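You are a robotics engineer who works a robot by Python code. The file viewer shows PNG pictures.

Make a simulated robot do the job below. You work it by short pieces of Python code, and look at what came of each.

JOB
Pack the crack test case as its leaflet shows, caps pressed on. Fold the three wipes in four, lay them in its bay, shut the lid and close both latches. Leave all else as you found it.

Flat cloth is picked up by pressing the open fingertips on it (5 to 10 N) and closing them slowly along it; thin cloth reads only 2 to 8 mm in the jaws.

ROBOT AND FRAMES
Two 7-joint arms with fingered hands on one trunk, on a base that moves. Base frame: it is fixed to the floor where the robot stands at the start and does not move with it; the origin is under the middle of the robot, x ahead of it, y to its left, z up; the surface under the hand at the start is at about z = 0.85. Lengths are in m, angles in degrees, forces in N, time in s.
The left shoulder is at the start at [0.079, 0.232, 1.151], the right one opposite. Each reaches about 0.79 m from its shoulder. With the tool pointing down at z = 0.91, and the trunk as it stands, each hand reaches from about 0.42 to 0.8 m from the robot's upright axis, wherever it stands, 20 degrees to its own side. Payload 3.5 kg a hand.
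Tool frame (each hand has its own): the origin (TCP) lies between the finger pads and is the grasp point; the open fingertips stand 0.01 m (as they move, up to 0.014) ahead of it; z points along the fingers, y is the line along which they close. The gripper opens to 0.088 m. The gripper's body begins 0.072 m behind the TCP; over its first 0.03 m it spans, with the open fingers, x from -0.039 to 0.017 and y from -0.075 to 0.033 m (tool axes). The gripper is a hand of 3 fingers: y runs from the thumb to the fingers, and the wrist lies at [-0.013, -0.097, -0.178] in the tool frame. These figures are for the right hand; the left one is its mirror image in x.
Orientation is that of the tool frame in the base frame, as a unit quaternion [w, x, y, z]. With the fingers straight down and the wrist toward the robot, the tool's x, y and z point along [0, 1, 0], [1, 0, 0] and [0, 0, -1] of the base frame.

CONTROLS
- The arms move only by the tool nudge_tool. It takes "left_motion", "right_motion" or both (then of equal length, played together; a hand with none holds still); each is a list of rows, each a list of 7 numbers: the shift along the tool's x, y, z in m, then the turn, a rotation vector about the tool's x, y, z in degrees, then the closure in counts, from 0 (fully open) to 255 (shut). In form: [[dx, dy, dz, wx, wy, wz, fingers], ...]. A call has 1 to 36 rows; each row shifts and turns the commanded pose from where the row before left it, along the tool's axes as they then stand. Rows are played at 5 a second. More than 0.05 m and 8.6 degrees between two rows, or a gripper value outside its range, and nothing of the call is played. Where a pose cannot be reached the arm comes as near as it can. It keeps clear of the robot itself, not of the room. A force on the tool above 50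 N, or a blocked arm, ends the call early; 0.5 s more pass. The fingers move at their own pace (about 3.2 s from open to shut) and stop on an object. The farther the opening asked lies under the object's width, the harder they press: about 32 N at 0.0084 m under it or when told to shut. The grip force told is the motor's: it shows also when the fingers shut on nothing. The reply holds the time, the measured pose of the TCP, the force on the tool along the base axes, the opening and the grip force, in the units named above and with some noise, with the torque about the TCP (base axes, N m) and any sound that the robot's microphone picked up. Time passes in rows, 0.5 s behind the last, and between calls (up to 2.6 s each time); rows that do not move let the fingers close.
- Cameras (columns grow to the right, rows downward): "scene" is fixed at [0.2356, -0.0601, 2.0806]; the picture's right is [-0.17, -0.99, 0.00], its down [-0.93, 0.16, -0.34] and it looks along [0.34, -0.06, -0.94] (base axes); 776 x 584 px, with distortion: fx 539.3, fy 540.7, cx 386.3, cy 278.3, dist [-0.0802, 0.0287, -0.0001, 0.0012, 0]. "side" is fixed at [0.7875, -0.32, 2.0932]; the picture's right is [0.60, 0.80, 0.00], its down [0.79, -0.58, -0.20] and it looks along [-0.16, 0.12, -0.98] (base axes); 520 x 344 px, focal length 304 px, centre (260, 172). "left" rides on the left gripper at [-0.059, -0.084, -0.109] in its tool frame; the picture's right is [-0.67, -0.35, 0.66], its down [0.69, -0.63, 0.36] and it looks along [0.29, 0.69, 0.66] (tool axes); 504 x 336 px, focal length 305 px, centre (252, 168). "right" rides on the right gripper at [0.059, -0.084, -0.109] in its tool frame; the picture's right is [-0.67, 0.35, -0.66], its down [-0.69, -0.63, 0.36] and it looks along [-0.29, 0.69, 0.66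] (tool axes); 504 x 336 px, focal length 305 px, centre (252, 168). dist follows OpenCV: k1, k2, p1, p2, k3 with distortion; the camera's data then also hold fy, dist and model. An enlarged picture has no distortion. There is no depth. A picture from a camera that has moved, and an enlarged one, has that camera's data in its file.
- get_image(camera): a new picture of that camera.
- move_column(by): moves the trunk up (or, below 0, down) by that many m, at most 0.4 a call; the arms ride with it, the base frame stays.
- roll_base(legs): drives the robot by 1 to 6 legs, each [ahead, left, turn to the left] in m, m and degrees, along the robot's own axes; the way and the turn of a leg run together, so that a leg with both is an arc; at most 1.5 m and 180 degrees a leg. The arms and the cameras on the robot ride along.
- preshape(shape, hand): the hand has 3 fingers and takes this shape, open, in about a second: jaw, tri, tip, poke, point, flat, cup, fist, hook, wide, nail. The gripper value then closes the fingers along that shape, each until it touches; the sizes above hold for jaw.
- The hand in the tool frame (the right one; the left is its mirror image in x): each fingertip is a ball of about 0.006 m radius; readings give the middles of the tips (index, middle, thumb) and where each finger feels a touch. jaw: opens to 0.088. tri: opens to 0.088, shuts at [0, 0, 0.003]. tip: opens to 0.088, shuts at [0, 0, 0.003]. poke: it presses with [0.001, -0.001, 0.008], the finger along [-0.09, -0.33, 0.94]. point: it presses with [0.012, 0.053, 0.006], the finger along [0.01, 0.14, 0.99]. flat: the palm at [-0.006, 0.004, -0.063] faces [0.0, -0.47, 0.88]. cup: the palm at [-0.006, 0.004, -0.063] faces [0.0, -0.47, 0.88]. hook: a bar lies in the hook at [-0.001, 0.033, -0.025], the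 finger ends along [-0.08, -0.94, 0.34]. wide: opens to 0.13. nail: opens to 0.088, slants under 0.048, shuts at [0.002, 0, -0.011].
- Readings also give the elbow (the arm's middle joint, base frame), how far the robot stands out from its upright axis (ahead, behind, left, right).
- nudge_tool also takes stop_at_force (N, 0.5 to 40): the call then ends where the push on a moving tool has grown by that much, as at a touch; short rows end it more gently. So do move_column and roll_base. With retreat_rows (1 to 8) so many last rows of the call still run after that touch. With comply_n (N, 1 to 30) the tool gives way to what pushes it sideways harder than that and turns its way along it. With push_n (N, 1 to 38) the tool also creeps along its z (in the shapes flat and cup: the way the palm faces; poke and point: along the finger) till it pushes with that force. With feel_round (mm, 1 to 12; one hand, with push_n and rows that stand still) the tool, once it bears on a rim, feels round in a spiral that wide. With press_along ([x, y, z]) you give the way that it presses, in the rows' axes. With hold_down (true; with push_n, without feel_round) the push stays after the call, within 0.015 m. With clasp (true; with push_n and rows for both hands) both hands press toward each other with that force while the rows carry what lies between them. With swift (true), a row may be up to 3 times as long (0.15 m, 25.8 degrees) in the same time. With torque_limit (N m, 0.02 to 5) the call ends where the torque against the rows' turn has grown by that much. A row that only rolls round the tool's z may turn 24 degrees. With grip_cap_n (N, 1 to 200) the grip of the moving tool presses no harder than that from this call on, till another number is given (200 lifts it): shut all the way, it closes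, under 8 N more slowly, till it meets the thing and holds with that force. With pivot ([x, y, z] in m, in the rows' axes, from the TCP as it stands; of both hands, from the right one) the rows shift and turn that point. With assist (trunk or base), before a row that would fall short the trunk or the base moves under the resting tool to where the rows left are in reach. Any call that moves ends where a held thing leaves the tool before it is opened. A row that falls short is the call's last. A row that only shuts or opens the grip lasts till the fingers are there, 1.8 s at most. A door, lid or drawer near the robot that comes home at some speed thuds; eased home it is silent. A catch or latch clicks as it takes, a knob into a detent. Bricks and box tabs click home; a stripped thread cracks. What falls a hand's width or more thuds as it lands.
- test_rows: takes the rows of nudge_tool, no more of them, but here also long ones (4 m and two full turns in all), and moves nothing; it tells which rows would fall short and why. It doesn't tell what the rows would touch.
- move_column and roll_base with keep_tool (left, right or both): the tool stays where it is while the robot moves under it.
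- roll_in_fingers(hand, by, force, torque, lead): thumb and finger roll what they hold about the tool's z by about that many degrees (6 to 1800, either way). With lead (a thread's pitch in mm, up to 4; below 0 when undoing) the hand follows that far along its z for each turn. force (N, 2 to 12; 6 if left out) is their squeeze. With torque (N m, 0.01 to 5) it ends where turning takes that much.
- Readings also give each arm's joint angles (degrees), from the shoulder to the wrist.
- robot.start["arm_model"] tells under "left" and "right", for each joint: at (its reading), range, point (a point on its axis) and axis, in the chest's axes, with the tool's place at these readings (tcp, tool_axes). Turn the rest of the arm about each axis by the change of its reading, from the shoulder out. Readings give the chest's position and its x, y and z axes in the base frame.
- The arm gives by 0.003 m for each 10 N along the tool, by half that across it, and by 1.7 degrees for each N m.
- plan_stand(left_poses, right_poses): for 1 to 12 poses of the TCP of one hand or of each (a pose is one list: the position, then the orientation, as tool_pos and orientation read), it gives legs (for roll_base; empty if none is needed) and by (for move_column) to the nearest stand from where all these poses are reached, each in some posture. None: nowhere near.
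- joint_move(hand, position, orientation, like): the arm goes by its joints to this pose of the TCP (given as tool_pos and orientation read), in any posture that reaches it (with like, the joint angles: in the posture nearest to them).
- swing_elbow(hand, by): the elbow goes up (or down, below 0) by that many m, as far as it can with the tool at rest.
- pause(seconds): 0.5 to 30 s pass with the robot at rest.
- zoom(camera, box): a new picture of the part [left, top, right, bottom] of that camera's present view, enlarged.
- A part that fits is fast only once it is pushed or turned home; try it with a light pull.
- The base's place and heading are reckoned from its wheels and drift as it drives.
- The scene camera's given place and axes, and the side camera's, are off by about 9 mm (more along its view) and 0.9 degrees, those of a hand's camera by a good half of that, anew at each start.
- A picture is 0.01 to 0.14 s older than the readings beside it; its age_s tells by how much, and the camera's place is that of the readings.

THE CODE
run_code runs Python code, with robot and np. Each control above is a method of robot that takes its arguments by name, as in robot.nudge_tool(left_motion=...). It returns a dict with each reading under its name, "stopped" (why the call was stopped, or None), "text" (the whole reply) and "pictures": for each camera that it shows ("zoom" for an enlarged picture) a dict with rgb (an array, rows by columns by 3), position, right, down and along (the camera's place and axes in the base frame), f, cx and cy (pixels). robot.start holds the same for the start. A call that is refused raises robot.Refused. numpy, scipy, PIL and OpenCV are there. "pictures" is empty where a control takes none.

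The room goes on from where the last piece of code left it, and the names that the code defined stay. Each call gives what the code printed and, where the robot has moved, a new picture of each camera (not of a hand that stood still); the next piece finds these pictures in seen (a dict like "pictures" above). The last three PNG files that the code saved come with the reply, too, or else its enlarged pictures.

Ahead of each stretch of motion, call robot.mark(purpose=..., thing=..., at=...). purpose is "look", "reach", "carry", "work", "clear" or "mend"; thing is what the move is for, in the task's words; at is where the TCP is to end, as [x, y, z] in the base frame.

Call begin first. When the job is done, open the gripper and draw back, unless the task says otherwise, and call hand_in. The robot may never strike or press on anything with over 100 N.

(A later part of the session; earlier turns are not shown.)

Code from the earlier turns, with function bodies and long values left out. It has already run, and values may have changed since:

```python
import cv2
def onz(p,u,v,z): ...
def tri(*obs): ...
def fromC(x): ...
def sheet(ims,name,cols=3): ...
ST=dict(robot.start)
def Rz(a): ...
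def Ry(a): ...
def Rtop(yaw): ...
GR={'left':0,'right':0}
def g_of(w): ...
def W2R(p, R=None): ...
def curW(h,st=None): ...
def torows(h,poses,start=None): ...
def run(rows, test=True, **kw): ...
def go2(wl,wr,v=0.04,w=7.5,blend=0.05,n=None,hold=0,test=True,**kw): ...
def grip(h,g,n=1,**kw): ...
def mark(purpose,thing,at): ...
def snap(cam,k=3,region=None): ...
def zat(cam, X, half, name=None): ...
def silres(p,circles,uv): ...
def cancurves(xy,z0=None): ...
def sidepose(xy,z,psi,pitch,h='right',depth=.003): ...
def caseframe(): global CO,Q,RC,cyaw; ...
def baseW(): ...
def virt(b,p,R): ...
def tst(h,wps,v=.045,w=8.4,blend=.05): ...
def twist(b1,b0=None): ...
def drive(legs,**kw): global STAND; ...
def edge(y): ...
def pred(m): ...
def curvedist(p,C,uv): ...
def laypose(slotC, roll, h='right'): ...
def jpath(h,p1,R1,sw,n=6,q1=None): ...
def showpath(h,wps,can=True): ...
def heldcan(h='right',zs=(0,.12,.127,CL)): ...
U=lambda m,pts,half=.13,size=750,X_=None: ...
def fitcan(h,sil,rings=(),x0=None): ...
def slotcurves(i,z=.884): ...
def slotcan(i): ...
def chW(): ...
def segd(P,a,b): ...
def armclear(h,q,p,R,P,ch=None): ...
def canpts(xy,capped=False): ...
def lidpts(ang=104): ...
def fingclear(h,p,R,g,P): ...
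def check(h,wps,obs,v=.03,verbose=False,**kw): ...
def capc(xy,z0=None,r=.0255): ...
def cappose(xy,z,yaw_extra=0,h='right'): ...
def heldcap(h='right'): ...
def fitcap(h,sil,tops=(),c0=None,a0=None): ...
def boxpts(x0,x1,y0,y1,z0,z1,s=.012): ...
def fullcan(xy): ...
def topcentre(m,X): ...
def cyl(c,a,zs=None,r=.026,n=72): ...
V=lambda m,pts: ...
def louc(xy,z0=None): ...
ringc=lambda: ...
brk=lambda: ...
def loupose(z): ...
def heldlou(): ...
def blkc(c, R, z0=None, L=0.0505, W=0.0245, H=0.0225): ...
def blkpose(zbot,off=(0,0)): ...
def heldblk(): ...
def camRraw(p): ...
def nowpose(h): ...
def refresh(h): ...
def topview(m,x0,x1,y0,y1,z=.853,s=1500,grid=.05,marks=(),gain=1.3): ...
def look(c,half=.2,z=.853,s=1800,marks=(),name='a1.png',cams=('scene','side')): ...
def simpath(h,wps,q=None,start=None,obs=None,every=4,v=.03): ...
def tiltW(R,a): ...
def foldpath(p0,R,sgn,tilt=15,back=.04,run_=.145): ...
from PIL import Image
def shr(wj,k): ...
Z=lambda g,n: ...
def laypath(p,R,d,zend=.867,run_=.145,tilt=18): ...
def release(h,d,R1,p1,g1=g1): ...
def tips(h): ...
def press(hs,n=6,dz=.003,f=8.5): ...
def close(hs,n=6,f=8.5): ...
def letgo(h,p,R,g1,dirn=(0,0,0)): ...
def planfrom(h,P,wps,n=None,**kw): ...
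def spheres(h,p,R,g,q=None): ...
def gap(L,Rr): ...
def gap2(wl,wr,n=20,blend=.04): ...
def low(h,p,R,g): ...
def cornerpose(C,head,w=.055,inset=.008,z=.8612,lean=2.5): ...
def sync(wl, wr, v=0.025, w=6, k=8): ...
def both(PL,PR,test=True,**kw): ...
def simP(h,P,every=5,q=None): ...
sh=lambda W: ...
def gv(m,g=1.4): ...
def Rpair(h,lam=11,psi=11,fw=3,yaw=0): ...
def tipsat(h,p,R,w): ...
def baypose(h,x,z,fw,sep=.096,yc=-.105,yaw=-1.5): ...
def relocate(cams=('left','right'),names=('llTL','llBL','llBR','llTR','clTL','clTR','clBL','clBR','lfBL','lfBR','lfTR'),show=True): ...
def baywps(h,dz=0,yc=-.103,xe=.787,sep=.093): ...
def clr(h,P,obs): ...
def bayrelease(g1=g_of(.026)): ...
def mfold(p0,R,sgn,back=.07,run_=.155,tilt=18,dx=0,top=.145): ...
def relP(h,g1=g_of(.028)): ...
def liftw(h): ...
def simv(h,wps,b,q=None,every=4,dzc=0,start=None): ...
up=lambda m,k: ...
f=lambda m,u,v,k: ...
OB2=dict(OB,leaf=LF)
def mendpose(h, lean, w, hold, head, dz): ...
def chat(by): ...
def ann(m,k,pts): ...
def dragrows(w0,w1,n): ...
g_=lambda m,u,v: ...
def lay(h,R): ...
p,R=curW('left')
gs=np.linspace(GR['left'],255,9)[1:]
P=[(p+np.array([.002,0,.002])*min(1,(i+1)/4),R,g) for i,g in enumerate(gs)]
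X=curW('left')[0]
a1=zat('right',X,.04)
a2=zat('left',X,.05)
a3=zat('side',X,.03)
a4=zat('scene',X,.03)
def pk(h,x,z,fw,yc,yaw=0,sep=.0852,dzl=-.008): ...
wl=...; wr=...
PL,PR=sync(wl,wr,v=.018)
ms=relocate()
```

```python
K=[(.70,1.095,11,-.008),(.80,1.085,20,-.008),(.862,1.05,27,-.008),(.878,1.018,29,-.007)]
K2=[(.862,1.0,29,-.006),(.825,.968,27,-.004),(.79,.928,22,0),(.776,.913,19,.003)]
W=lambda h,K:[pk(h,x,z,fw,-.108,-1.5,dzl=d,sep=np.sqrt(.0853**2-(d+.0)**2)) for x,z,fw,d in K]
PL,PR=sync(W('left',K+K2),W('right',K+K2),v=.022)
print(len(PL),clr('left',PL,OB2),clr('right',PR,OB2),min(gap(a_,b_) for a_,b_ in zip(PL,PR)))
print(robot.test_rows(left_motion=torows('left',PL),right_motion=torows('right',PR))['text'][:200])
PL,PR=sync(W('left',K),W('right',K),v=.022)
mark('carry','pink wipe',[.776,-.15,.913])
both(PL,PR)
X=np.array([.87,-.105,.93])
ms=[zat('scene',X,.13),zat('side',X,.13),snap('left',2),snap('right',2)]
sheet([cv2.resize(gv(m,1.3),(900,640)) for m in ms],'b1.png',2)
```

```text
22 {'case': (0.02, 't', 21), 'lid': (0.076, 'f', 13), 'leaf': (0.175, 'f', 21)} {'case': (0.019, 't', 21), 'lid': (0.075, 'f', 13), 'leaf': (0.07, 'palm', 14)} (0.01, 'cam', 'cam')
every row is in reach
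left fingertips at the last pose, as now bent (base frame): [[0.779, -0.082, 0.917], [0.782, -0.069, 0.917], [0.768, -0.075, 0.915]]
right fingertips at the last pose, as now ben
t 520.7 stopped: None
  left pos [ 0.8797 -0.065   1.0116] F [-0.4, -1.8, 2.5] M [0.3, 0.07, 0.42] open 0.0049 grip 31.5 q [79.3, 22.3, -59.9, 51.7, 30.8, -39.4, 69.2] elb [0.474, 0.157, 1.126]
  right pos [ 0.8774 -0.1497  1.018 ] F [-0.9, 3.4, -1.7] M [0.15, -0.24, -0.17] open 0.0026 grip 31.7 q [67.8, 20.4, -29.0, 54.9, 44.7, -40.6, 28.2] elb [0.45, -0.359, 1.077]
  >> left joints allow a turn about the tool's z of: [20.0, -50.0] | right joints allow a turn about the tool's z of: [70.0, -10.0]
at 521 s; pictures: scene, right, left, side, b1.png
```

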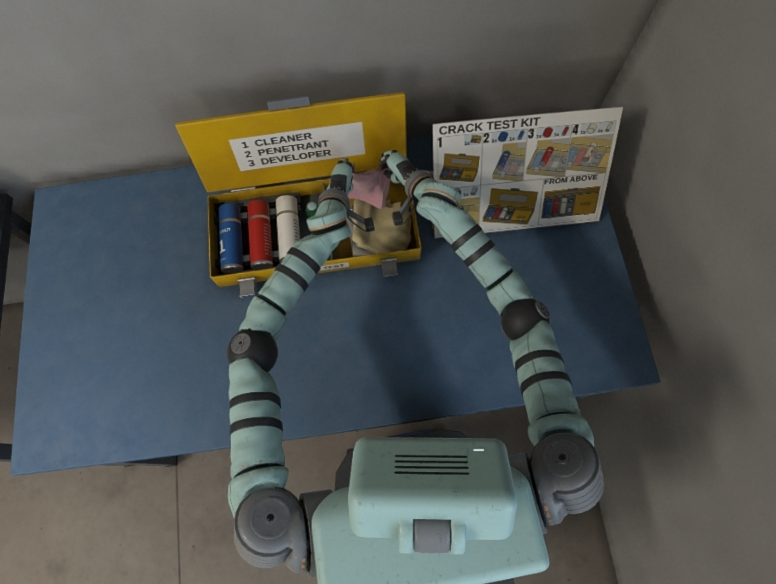

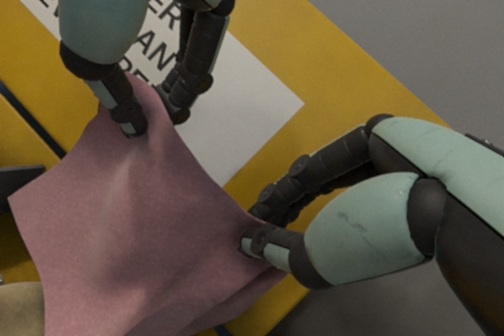

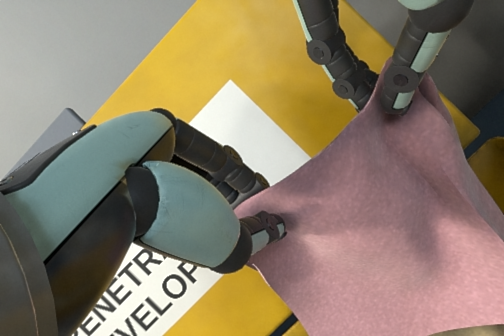

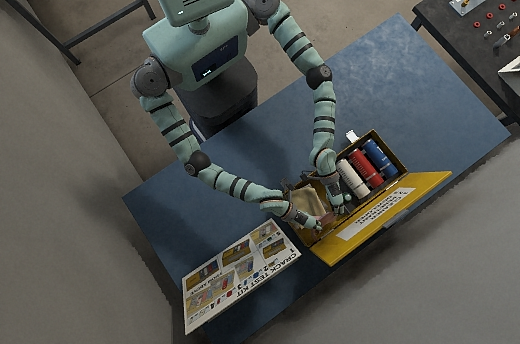

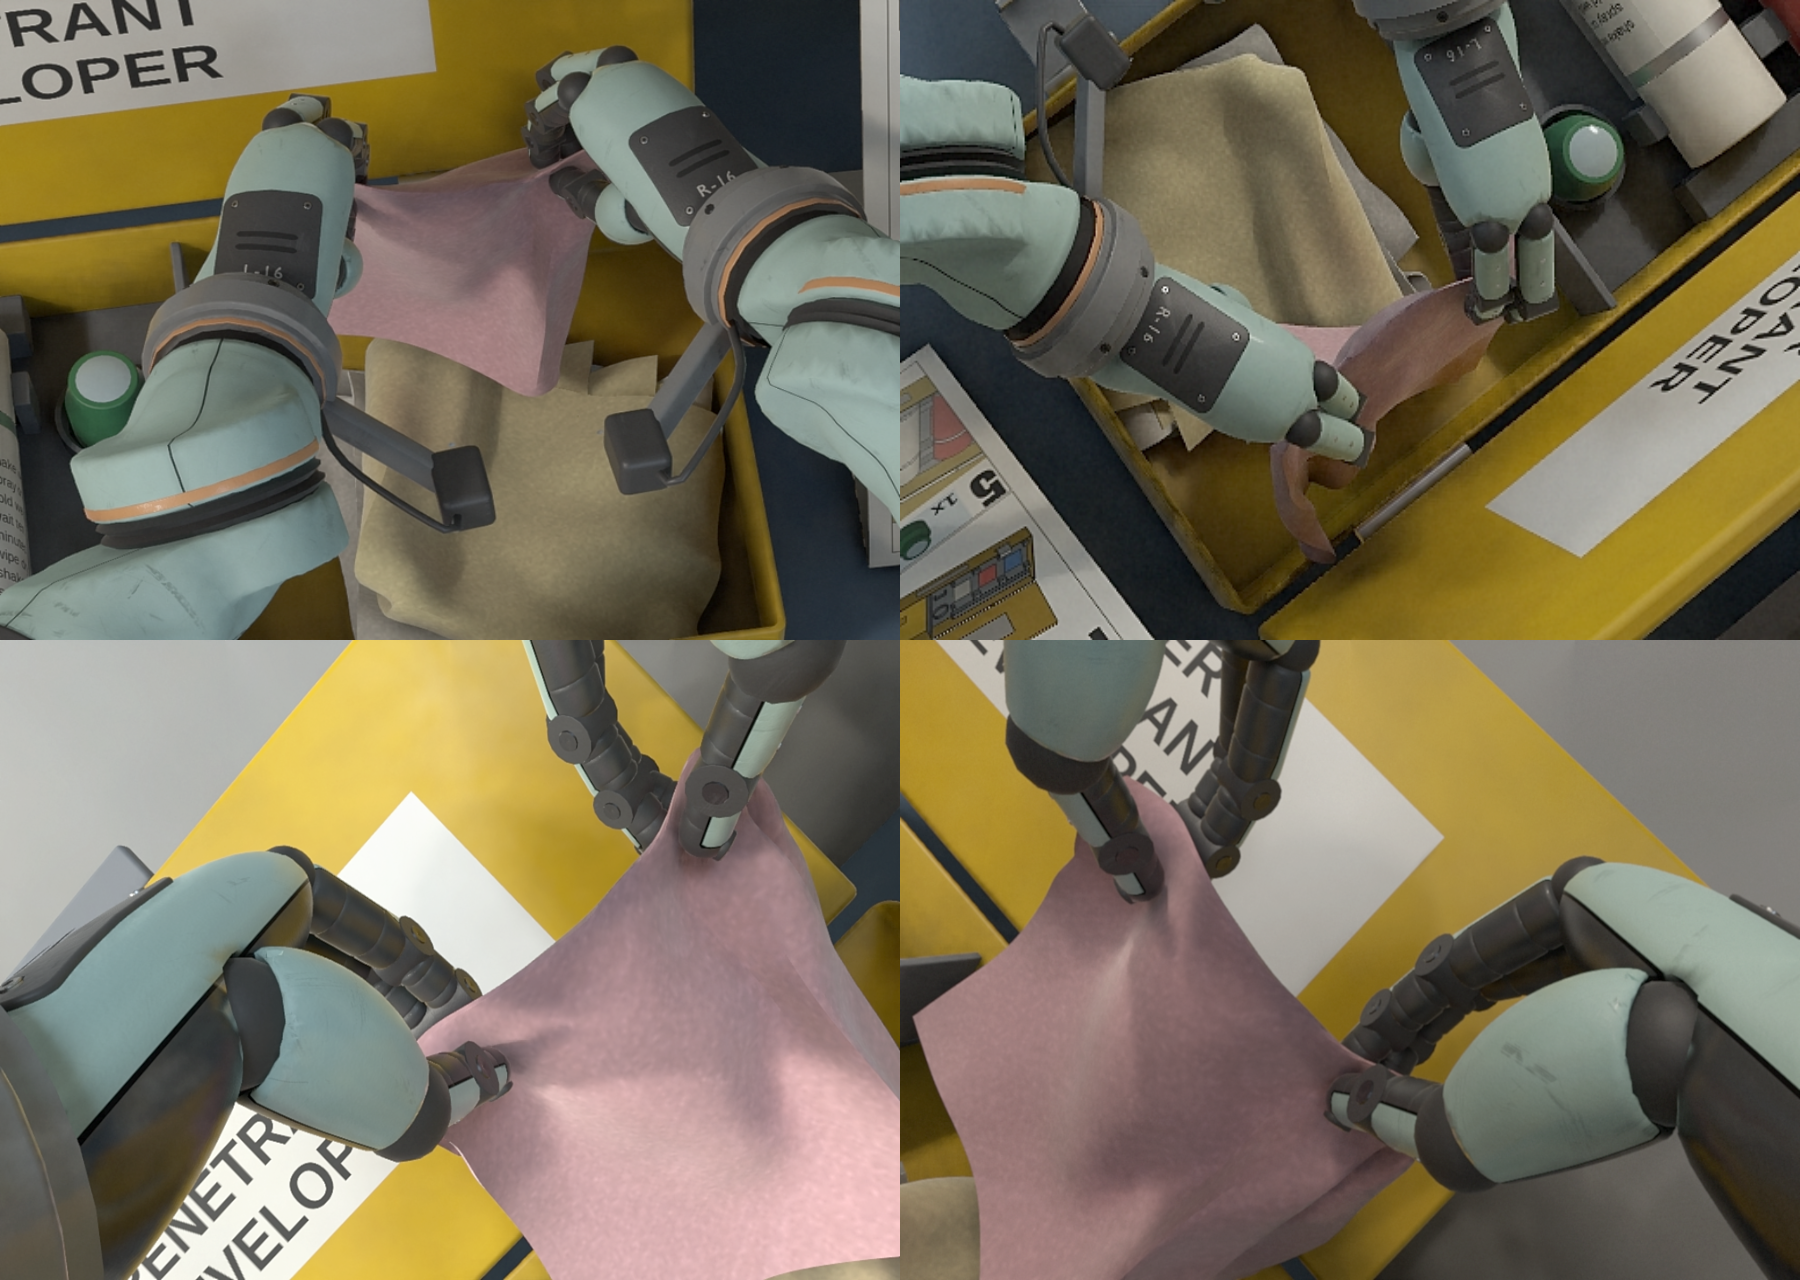

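```python
K2=[(.900,1.016,29,-.007),(.897,.998,29,-.006),(.855,.988,28,-.005),(.815,.955,25,-.003),(.785,.925,21,0),(.774,.914,19,.002)]
PL,PR=sync(W('left',K2),W('right',K2),v=.014)
print(len(PL),clr('left',PL,OB2),clr('right',PR,OB2),min(gap(a_,b_) for a_,b_ in zip(PL,PR)))
both(PL,PR)
X=np.array([.82,-.105,.89])
ms=[zat('scene',X,.13),zat('side',X,.13),snap('left',2),snap('right',2)]
sheet([cv2.resize(gv(m,1.3),(900,640)) for m in ms],'b1.png',2)
look((.82,-.105),.13,z=.89,s=3400,name='b2.png')
```

```text
16 {'case': (0.019, 't', 15), 'lid': (0.048, 'f', 2), 'leaf': (0.176, 'f', 15)} {'case': (0.018, 't', 15), 'lid': (0.047, 'f', 2), 'leaf': (0.058, 'palm', 3)} (0.01, 'cam', 'cam')
t 524.9 stopped: None
  left pos [ 0.7742 -0.0648  0.9159] F [1.1, -2.6, 1.5] M [0.41, 0.12, -0.03] open 0.0049 grip 32.1 q [64.6, 28.5, -60.2, 78.5, 30.1, -58.2, 82.4] elb [0.445, 0.212, 1.063]
  right pos [ 0.7724 -0.1503  0.9143] F [0.5, 3.0, 1.0] M [0.06, 0.0, 0.05] open 0.0026 grip 32.0 q [46.7, 20.9, -27.7, 80.4, 37.9, -54.8, 41.4] elb [0.385, -0.391, 0.985]
  >> left joints allow a turn about the tool's z of: [40.0, -90.0] | right joints allow a turn about the tool's z of: [120.0, -80.0]
at 528 s; pictures: scene, right, left, side, b1.png, b2.png
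```

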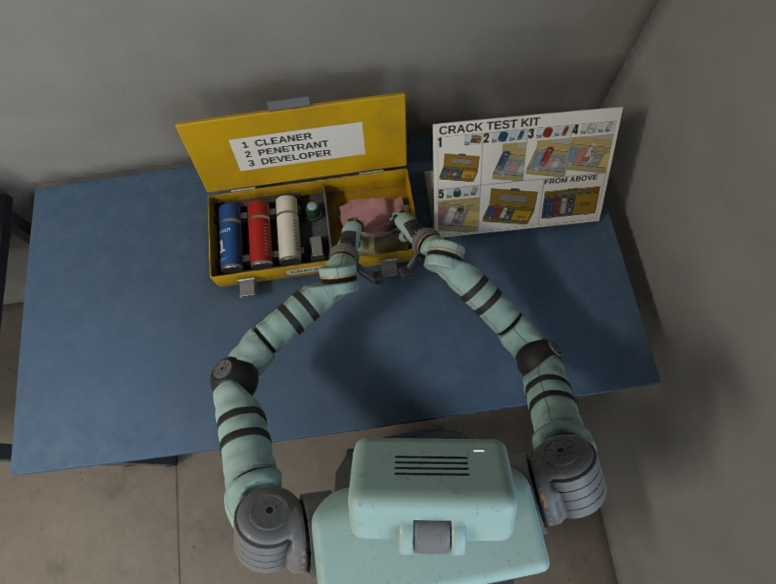

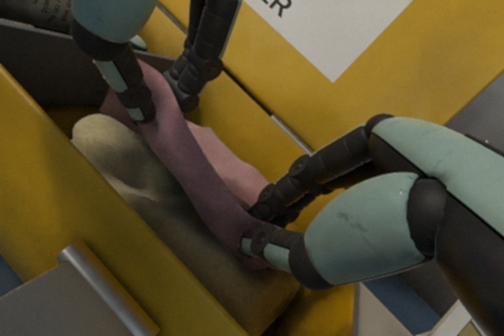

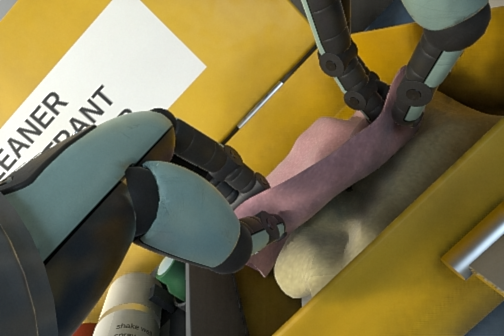

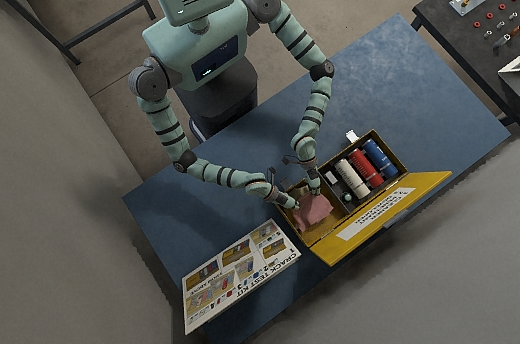

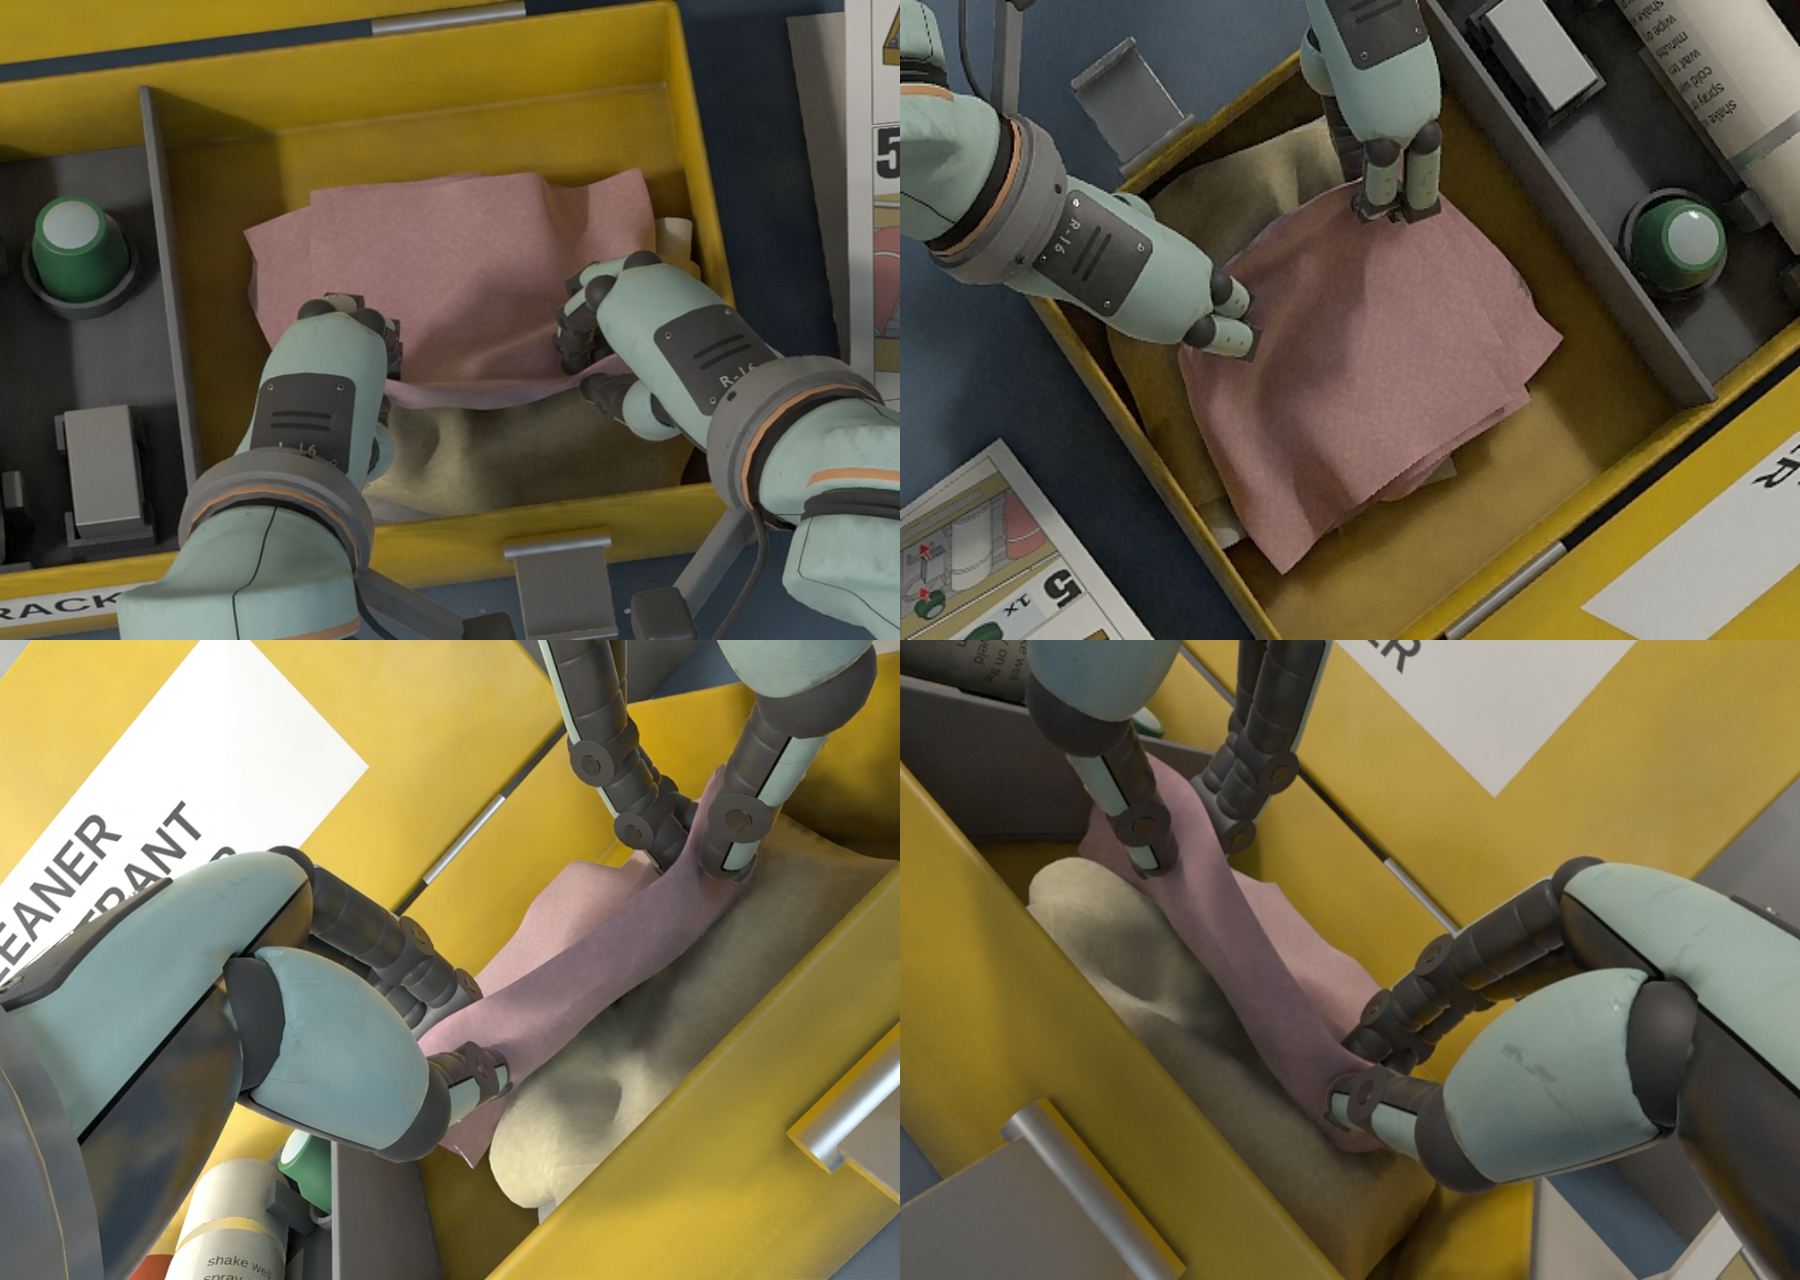

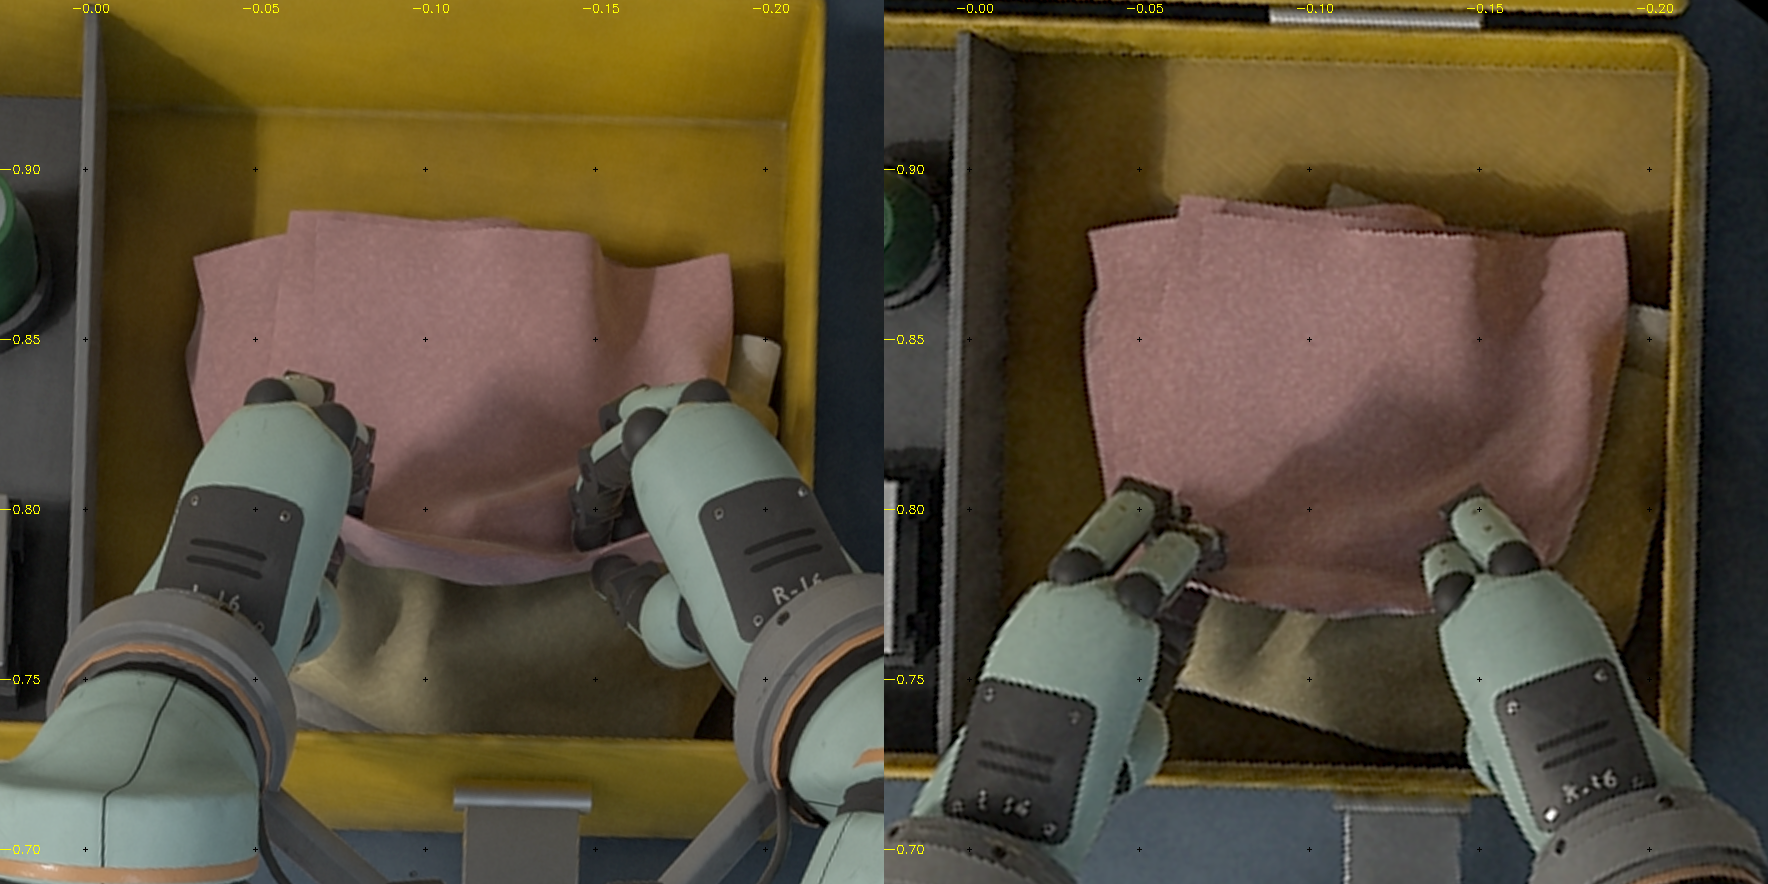

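```python
g1=g_of(.028)
ends={'left':([.70,.03,1.13],Ry(-35)@Rtop(-5),g_of(.06)),'right':([.60,-.19,1.06],Ry(-30)@Rtop(10),g_of(.04))}
out=[]
for h,s in(('left',1),('right',-1)):
    p,R=curW(h);p=p+[0,-s*.001,0]
    P=[(p,R,240),(p,R,222),(p+[0,0,.001],R,204),(p+[0,0,.002],R,186),(p+[0,0,.004],R,g1),(p+[-.001,0,.011],R,g1),(p+[-.003,0,.024],R,g1),(p+[-.007,0,.045],R,g1)]
    out.append(planfrom(h,P,[(p+[-.02,s*.005,.10],R),ends[h]],n=9,blend=.05))
PL,PR=out
print(len(PL),clr('left',PL,OB2),clr('right',PR,OB2),min(gap(a_,b_) for a_,b_ in zip(PL,PR)))
mark('clear','pink wipe',PR[-1][0])
both(PL,PR)
look((.82,-.105),.13,z=.89,s=3400,name='b1.png')
X=np.array([.82,-.105,.89])
ms=[zat('scene',X,.12),zat('side',X,.12),snap('left',2),zat('right',X,.12)]
sheet([cv2.resize(gv(m,1.3),(900,640)) for m in ms],'b2.png',2)
```

```text
17 {'case': (0.016, 't', 3), 'lid': (0.134, 'f', 4), 'leaf': (0.174, 'f', 2)} {'case': (0.015, 't', 2), 'lid': (0.13, 'f', 4), 'leaf': (0.083, 'palm', 0)} (0.008, 'cam', 'cam')
t 532.4 stopped: None
  left pos [0.7017 0.0292 1.1306] F [0.5, -2.6, -0.1] M [0.08, -0.27, 0.39] open 0.0585 grip 0.1 q [69.9, 50.2, -47.4, 117.8, 48.0, -97.7, 95.0] elb [0.432, 0.306, 1.142]
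  right pos [ 0.6013 -0.1902  1.061 ] F [-0.5, 0.1, 0.3] M [0.17, -0.06, 0.06] open 0.0395 grip 0.1 q [38.8, 21.9, -25.4, 135.4, 39.7, -119.0, 71.8] elb [0.352, -0.407, 0.96]
  >> left joints allow a turn about the tool's z of: [300.0, -90.0] | right joints allow a turn about the tool's z of: [60.0, -320.0]
at 532 s; pictures: scene, right, left, side, b1.png, b2.png
```

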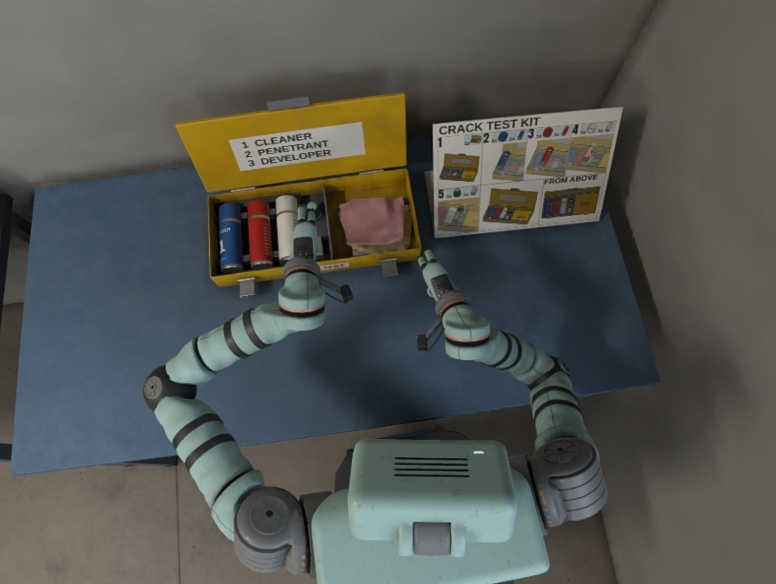

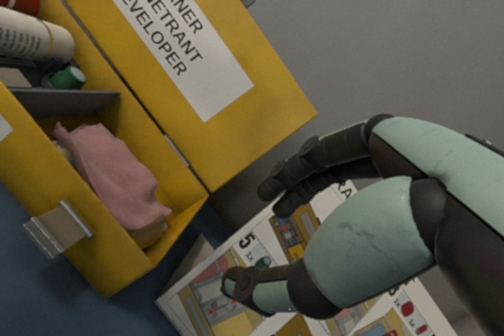

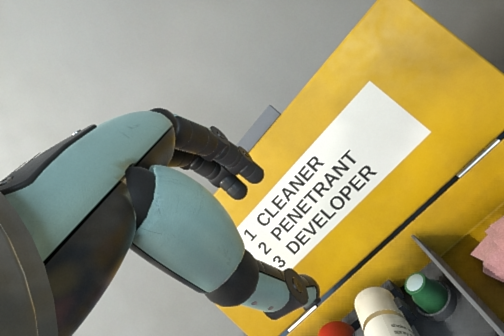

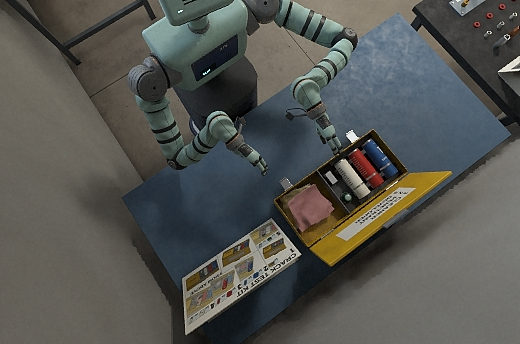

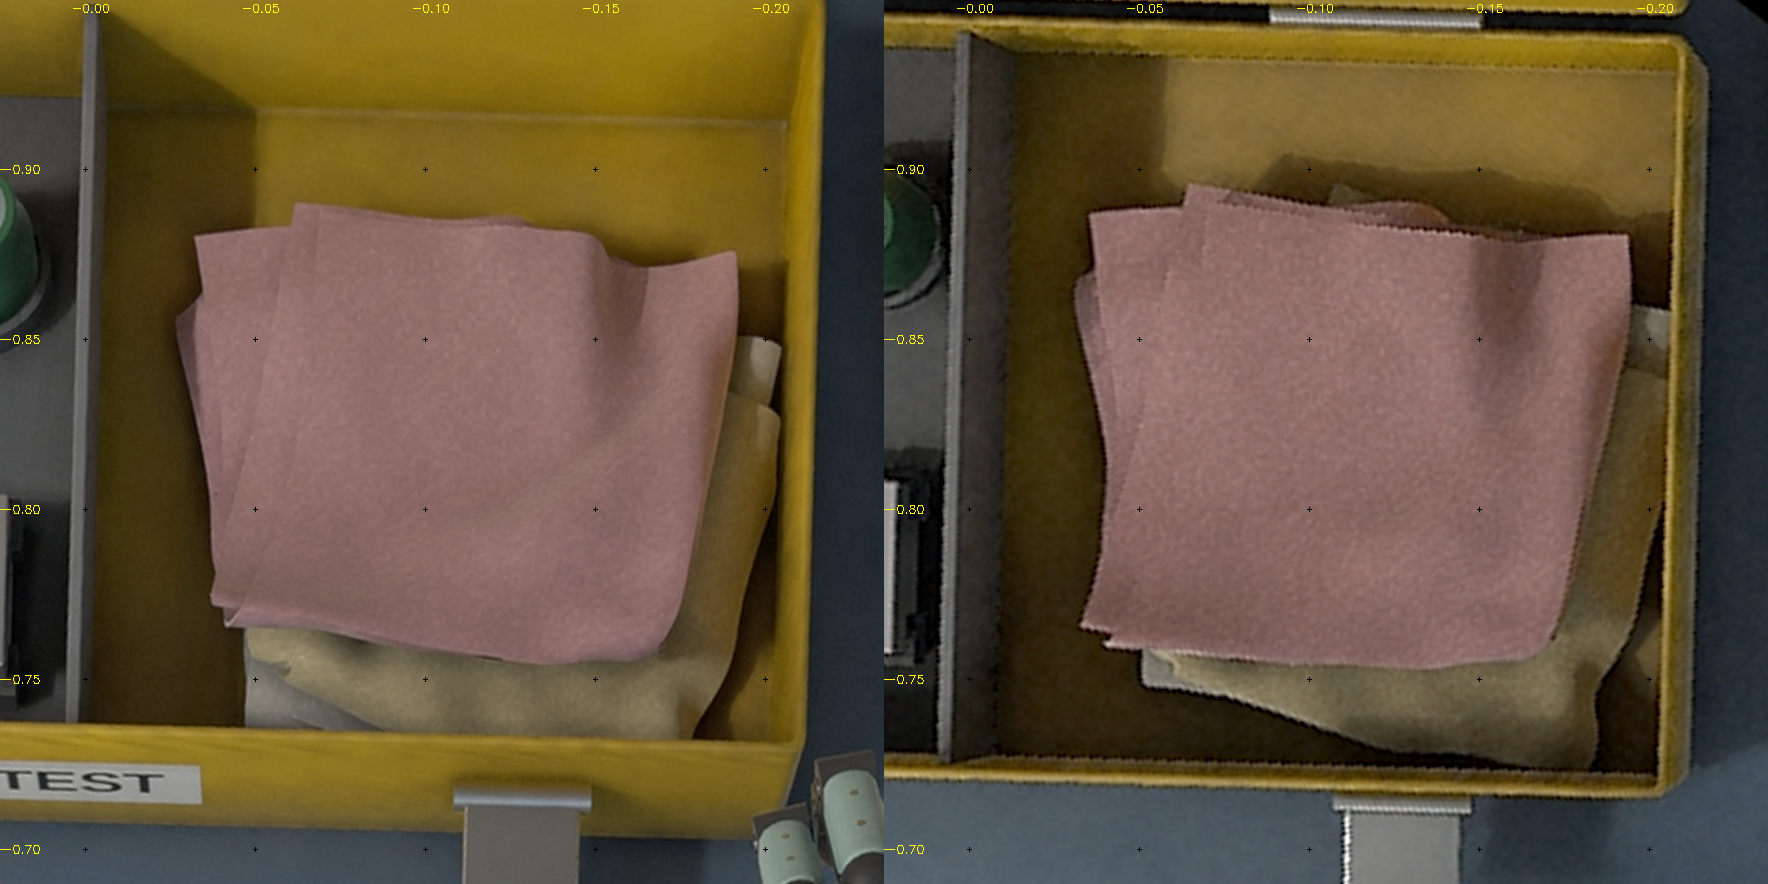

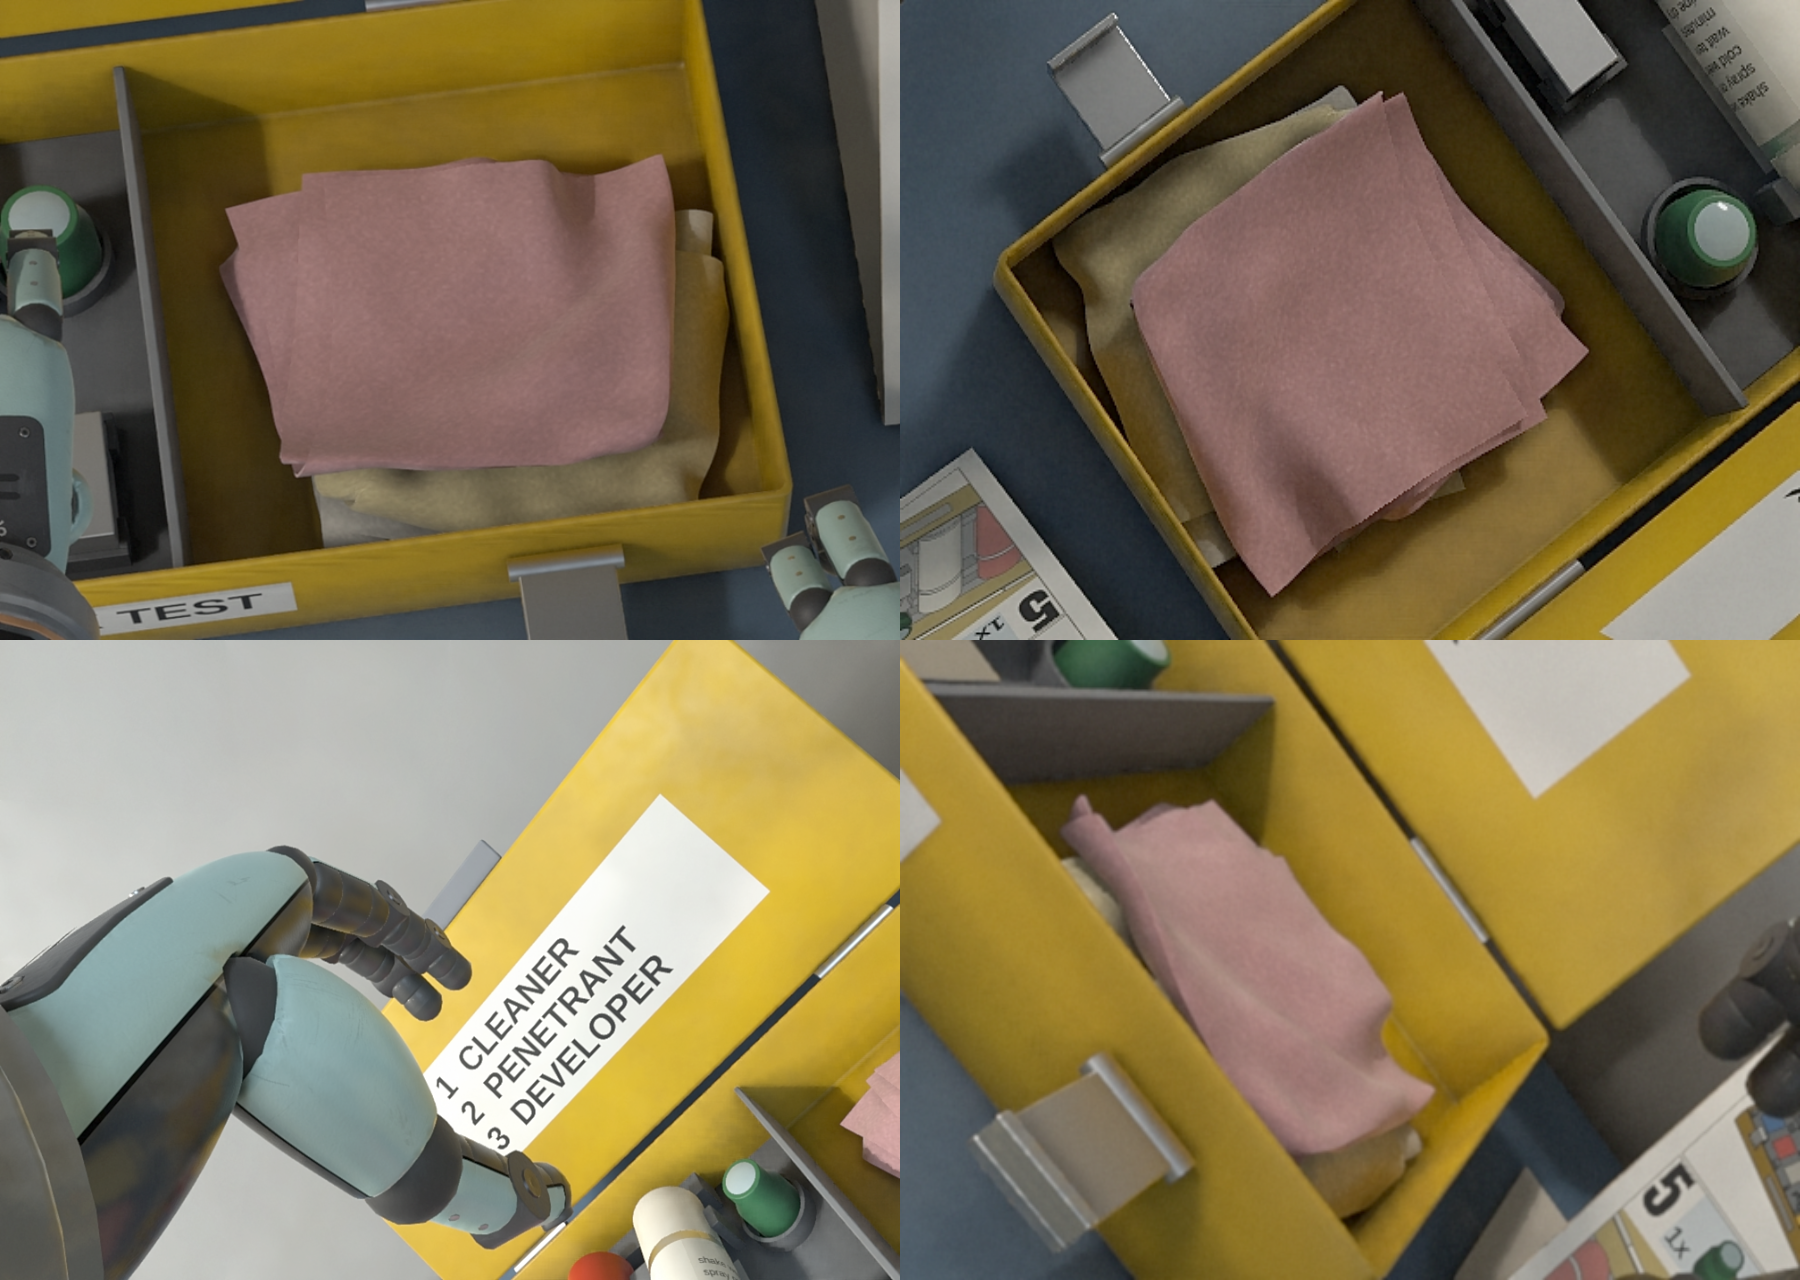

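```python
print('pink top',tri(g_(ms[0],280,461),g_(ms[1],503,92),g_(ms[3],182,155)))
m1=zat('scene',np.array([.83,-.46,.98]),.2);m2=zat('side',np.array([.83,.12,.89]),.16)
Image.fromarray(up(m1,2.4)).save('b1.png');Image.fromarray(up(m2,3)).save('b2.png')
Xt=fromC([.168,0,1.147])
mt=[zat('scene',Xt,.05),zat('side',Xt,.05),zat('left',Xt,.06),zat('right',Xt,.06)]
sheet([cv2.resize(gv(m,1.3),(900,640),interpolation=cv2.INTER_CUBIC) for m in mt],'b3.png',2)
```

```text
pink top (array([ 0.7656, -0.0362,  0.9069]), [0.001019288008711308, 0.0011390809801299698, 0.002123486002704402])
at 532 s; pictures: b1.png, b2.png, b3.png
```

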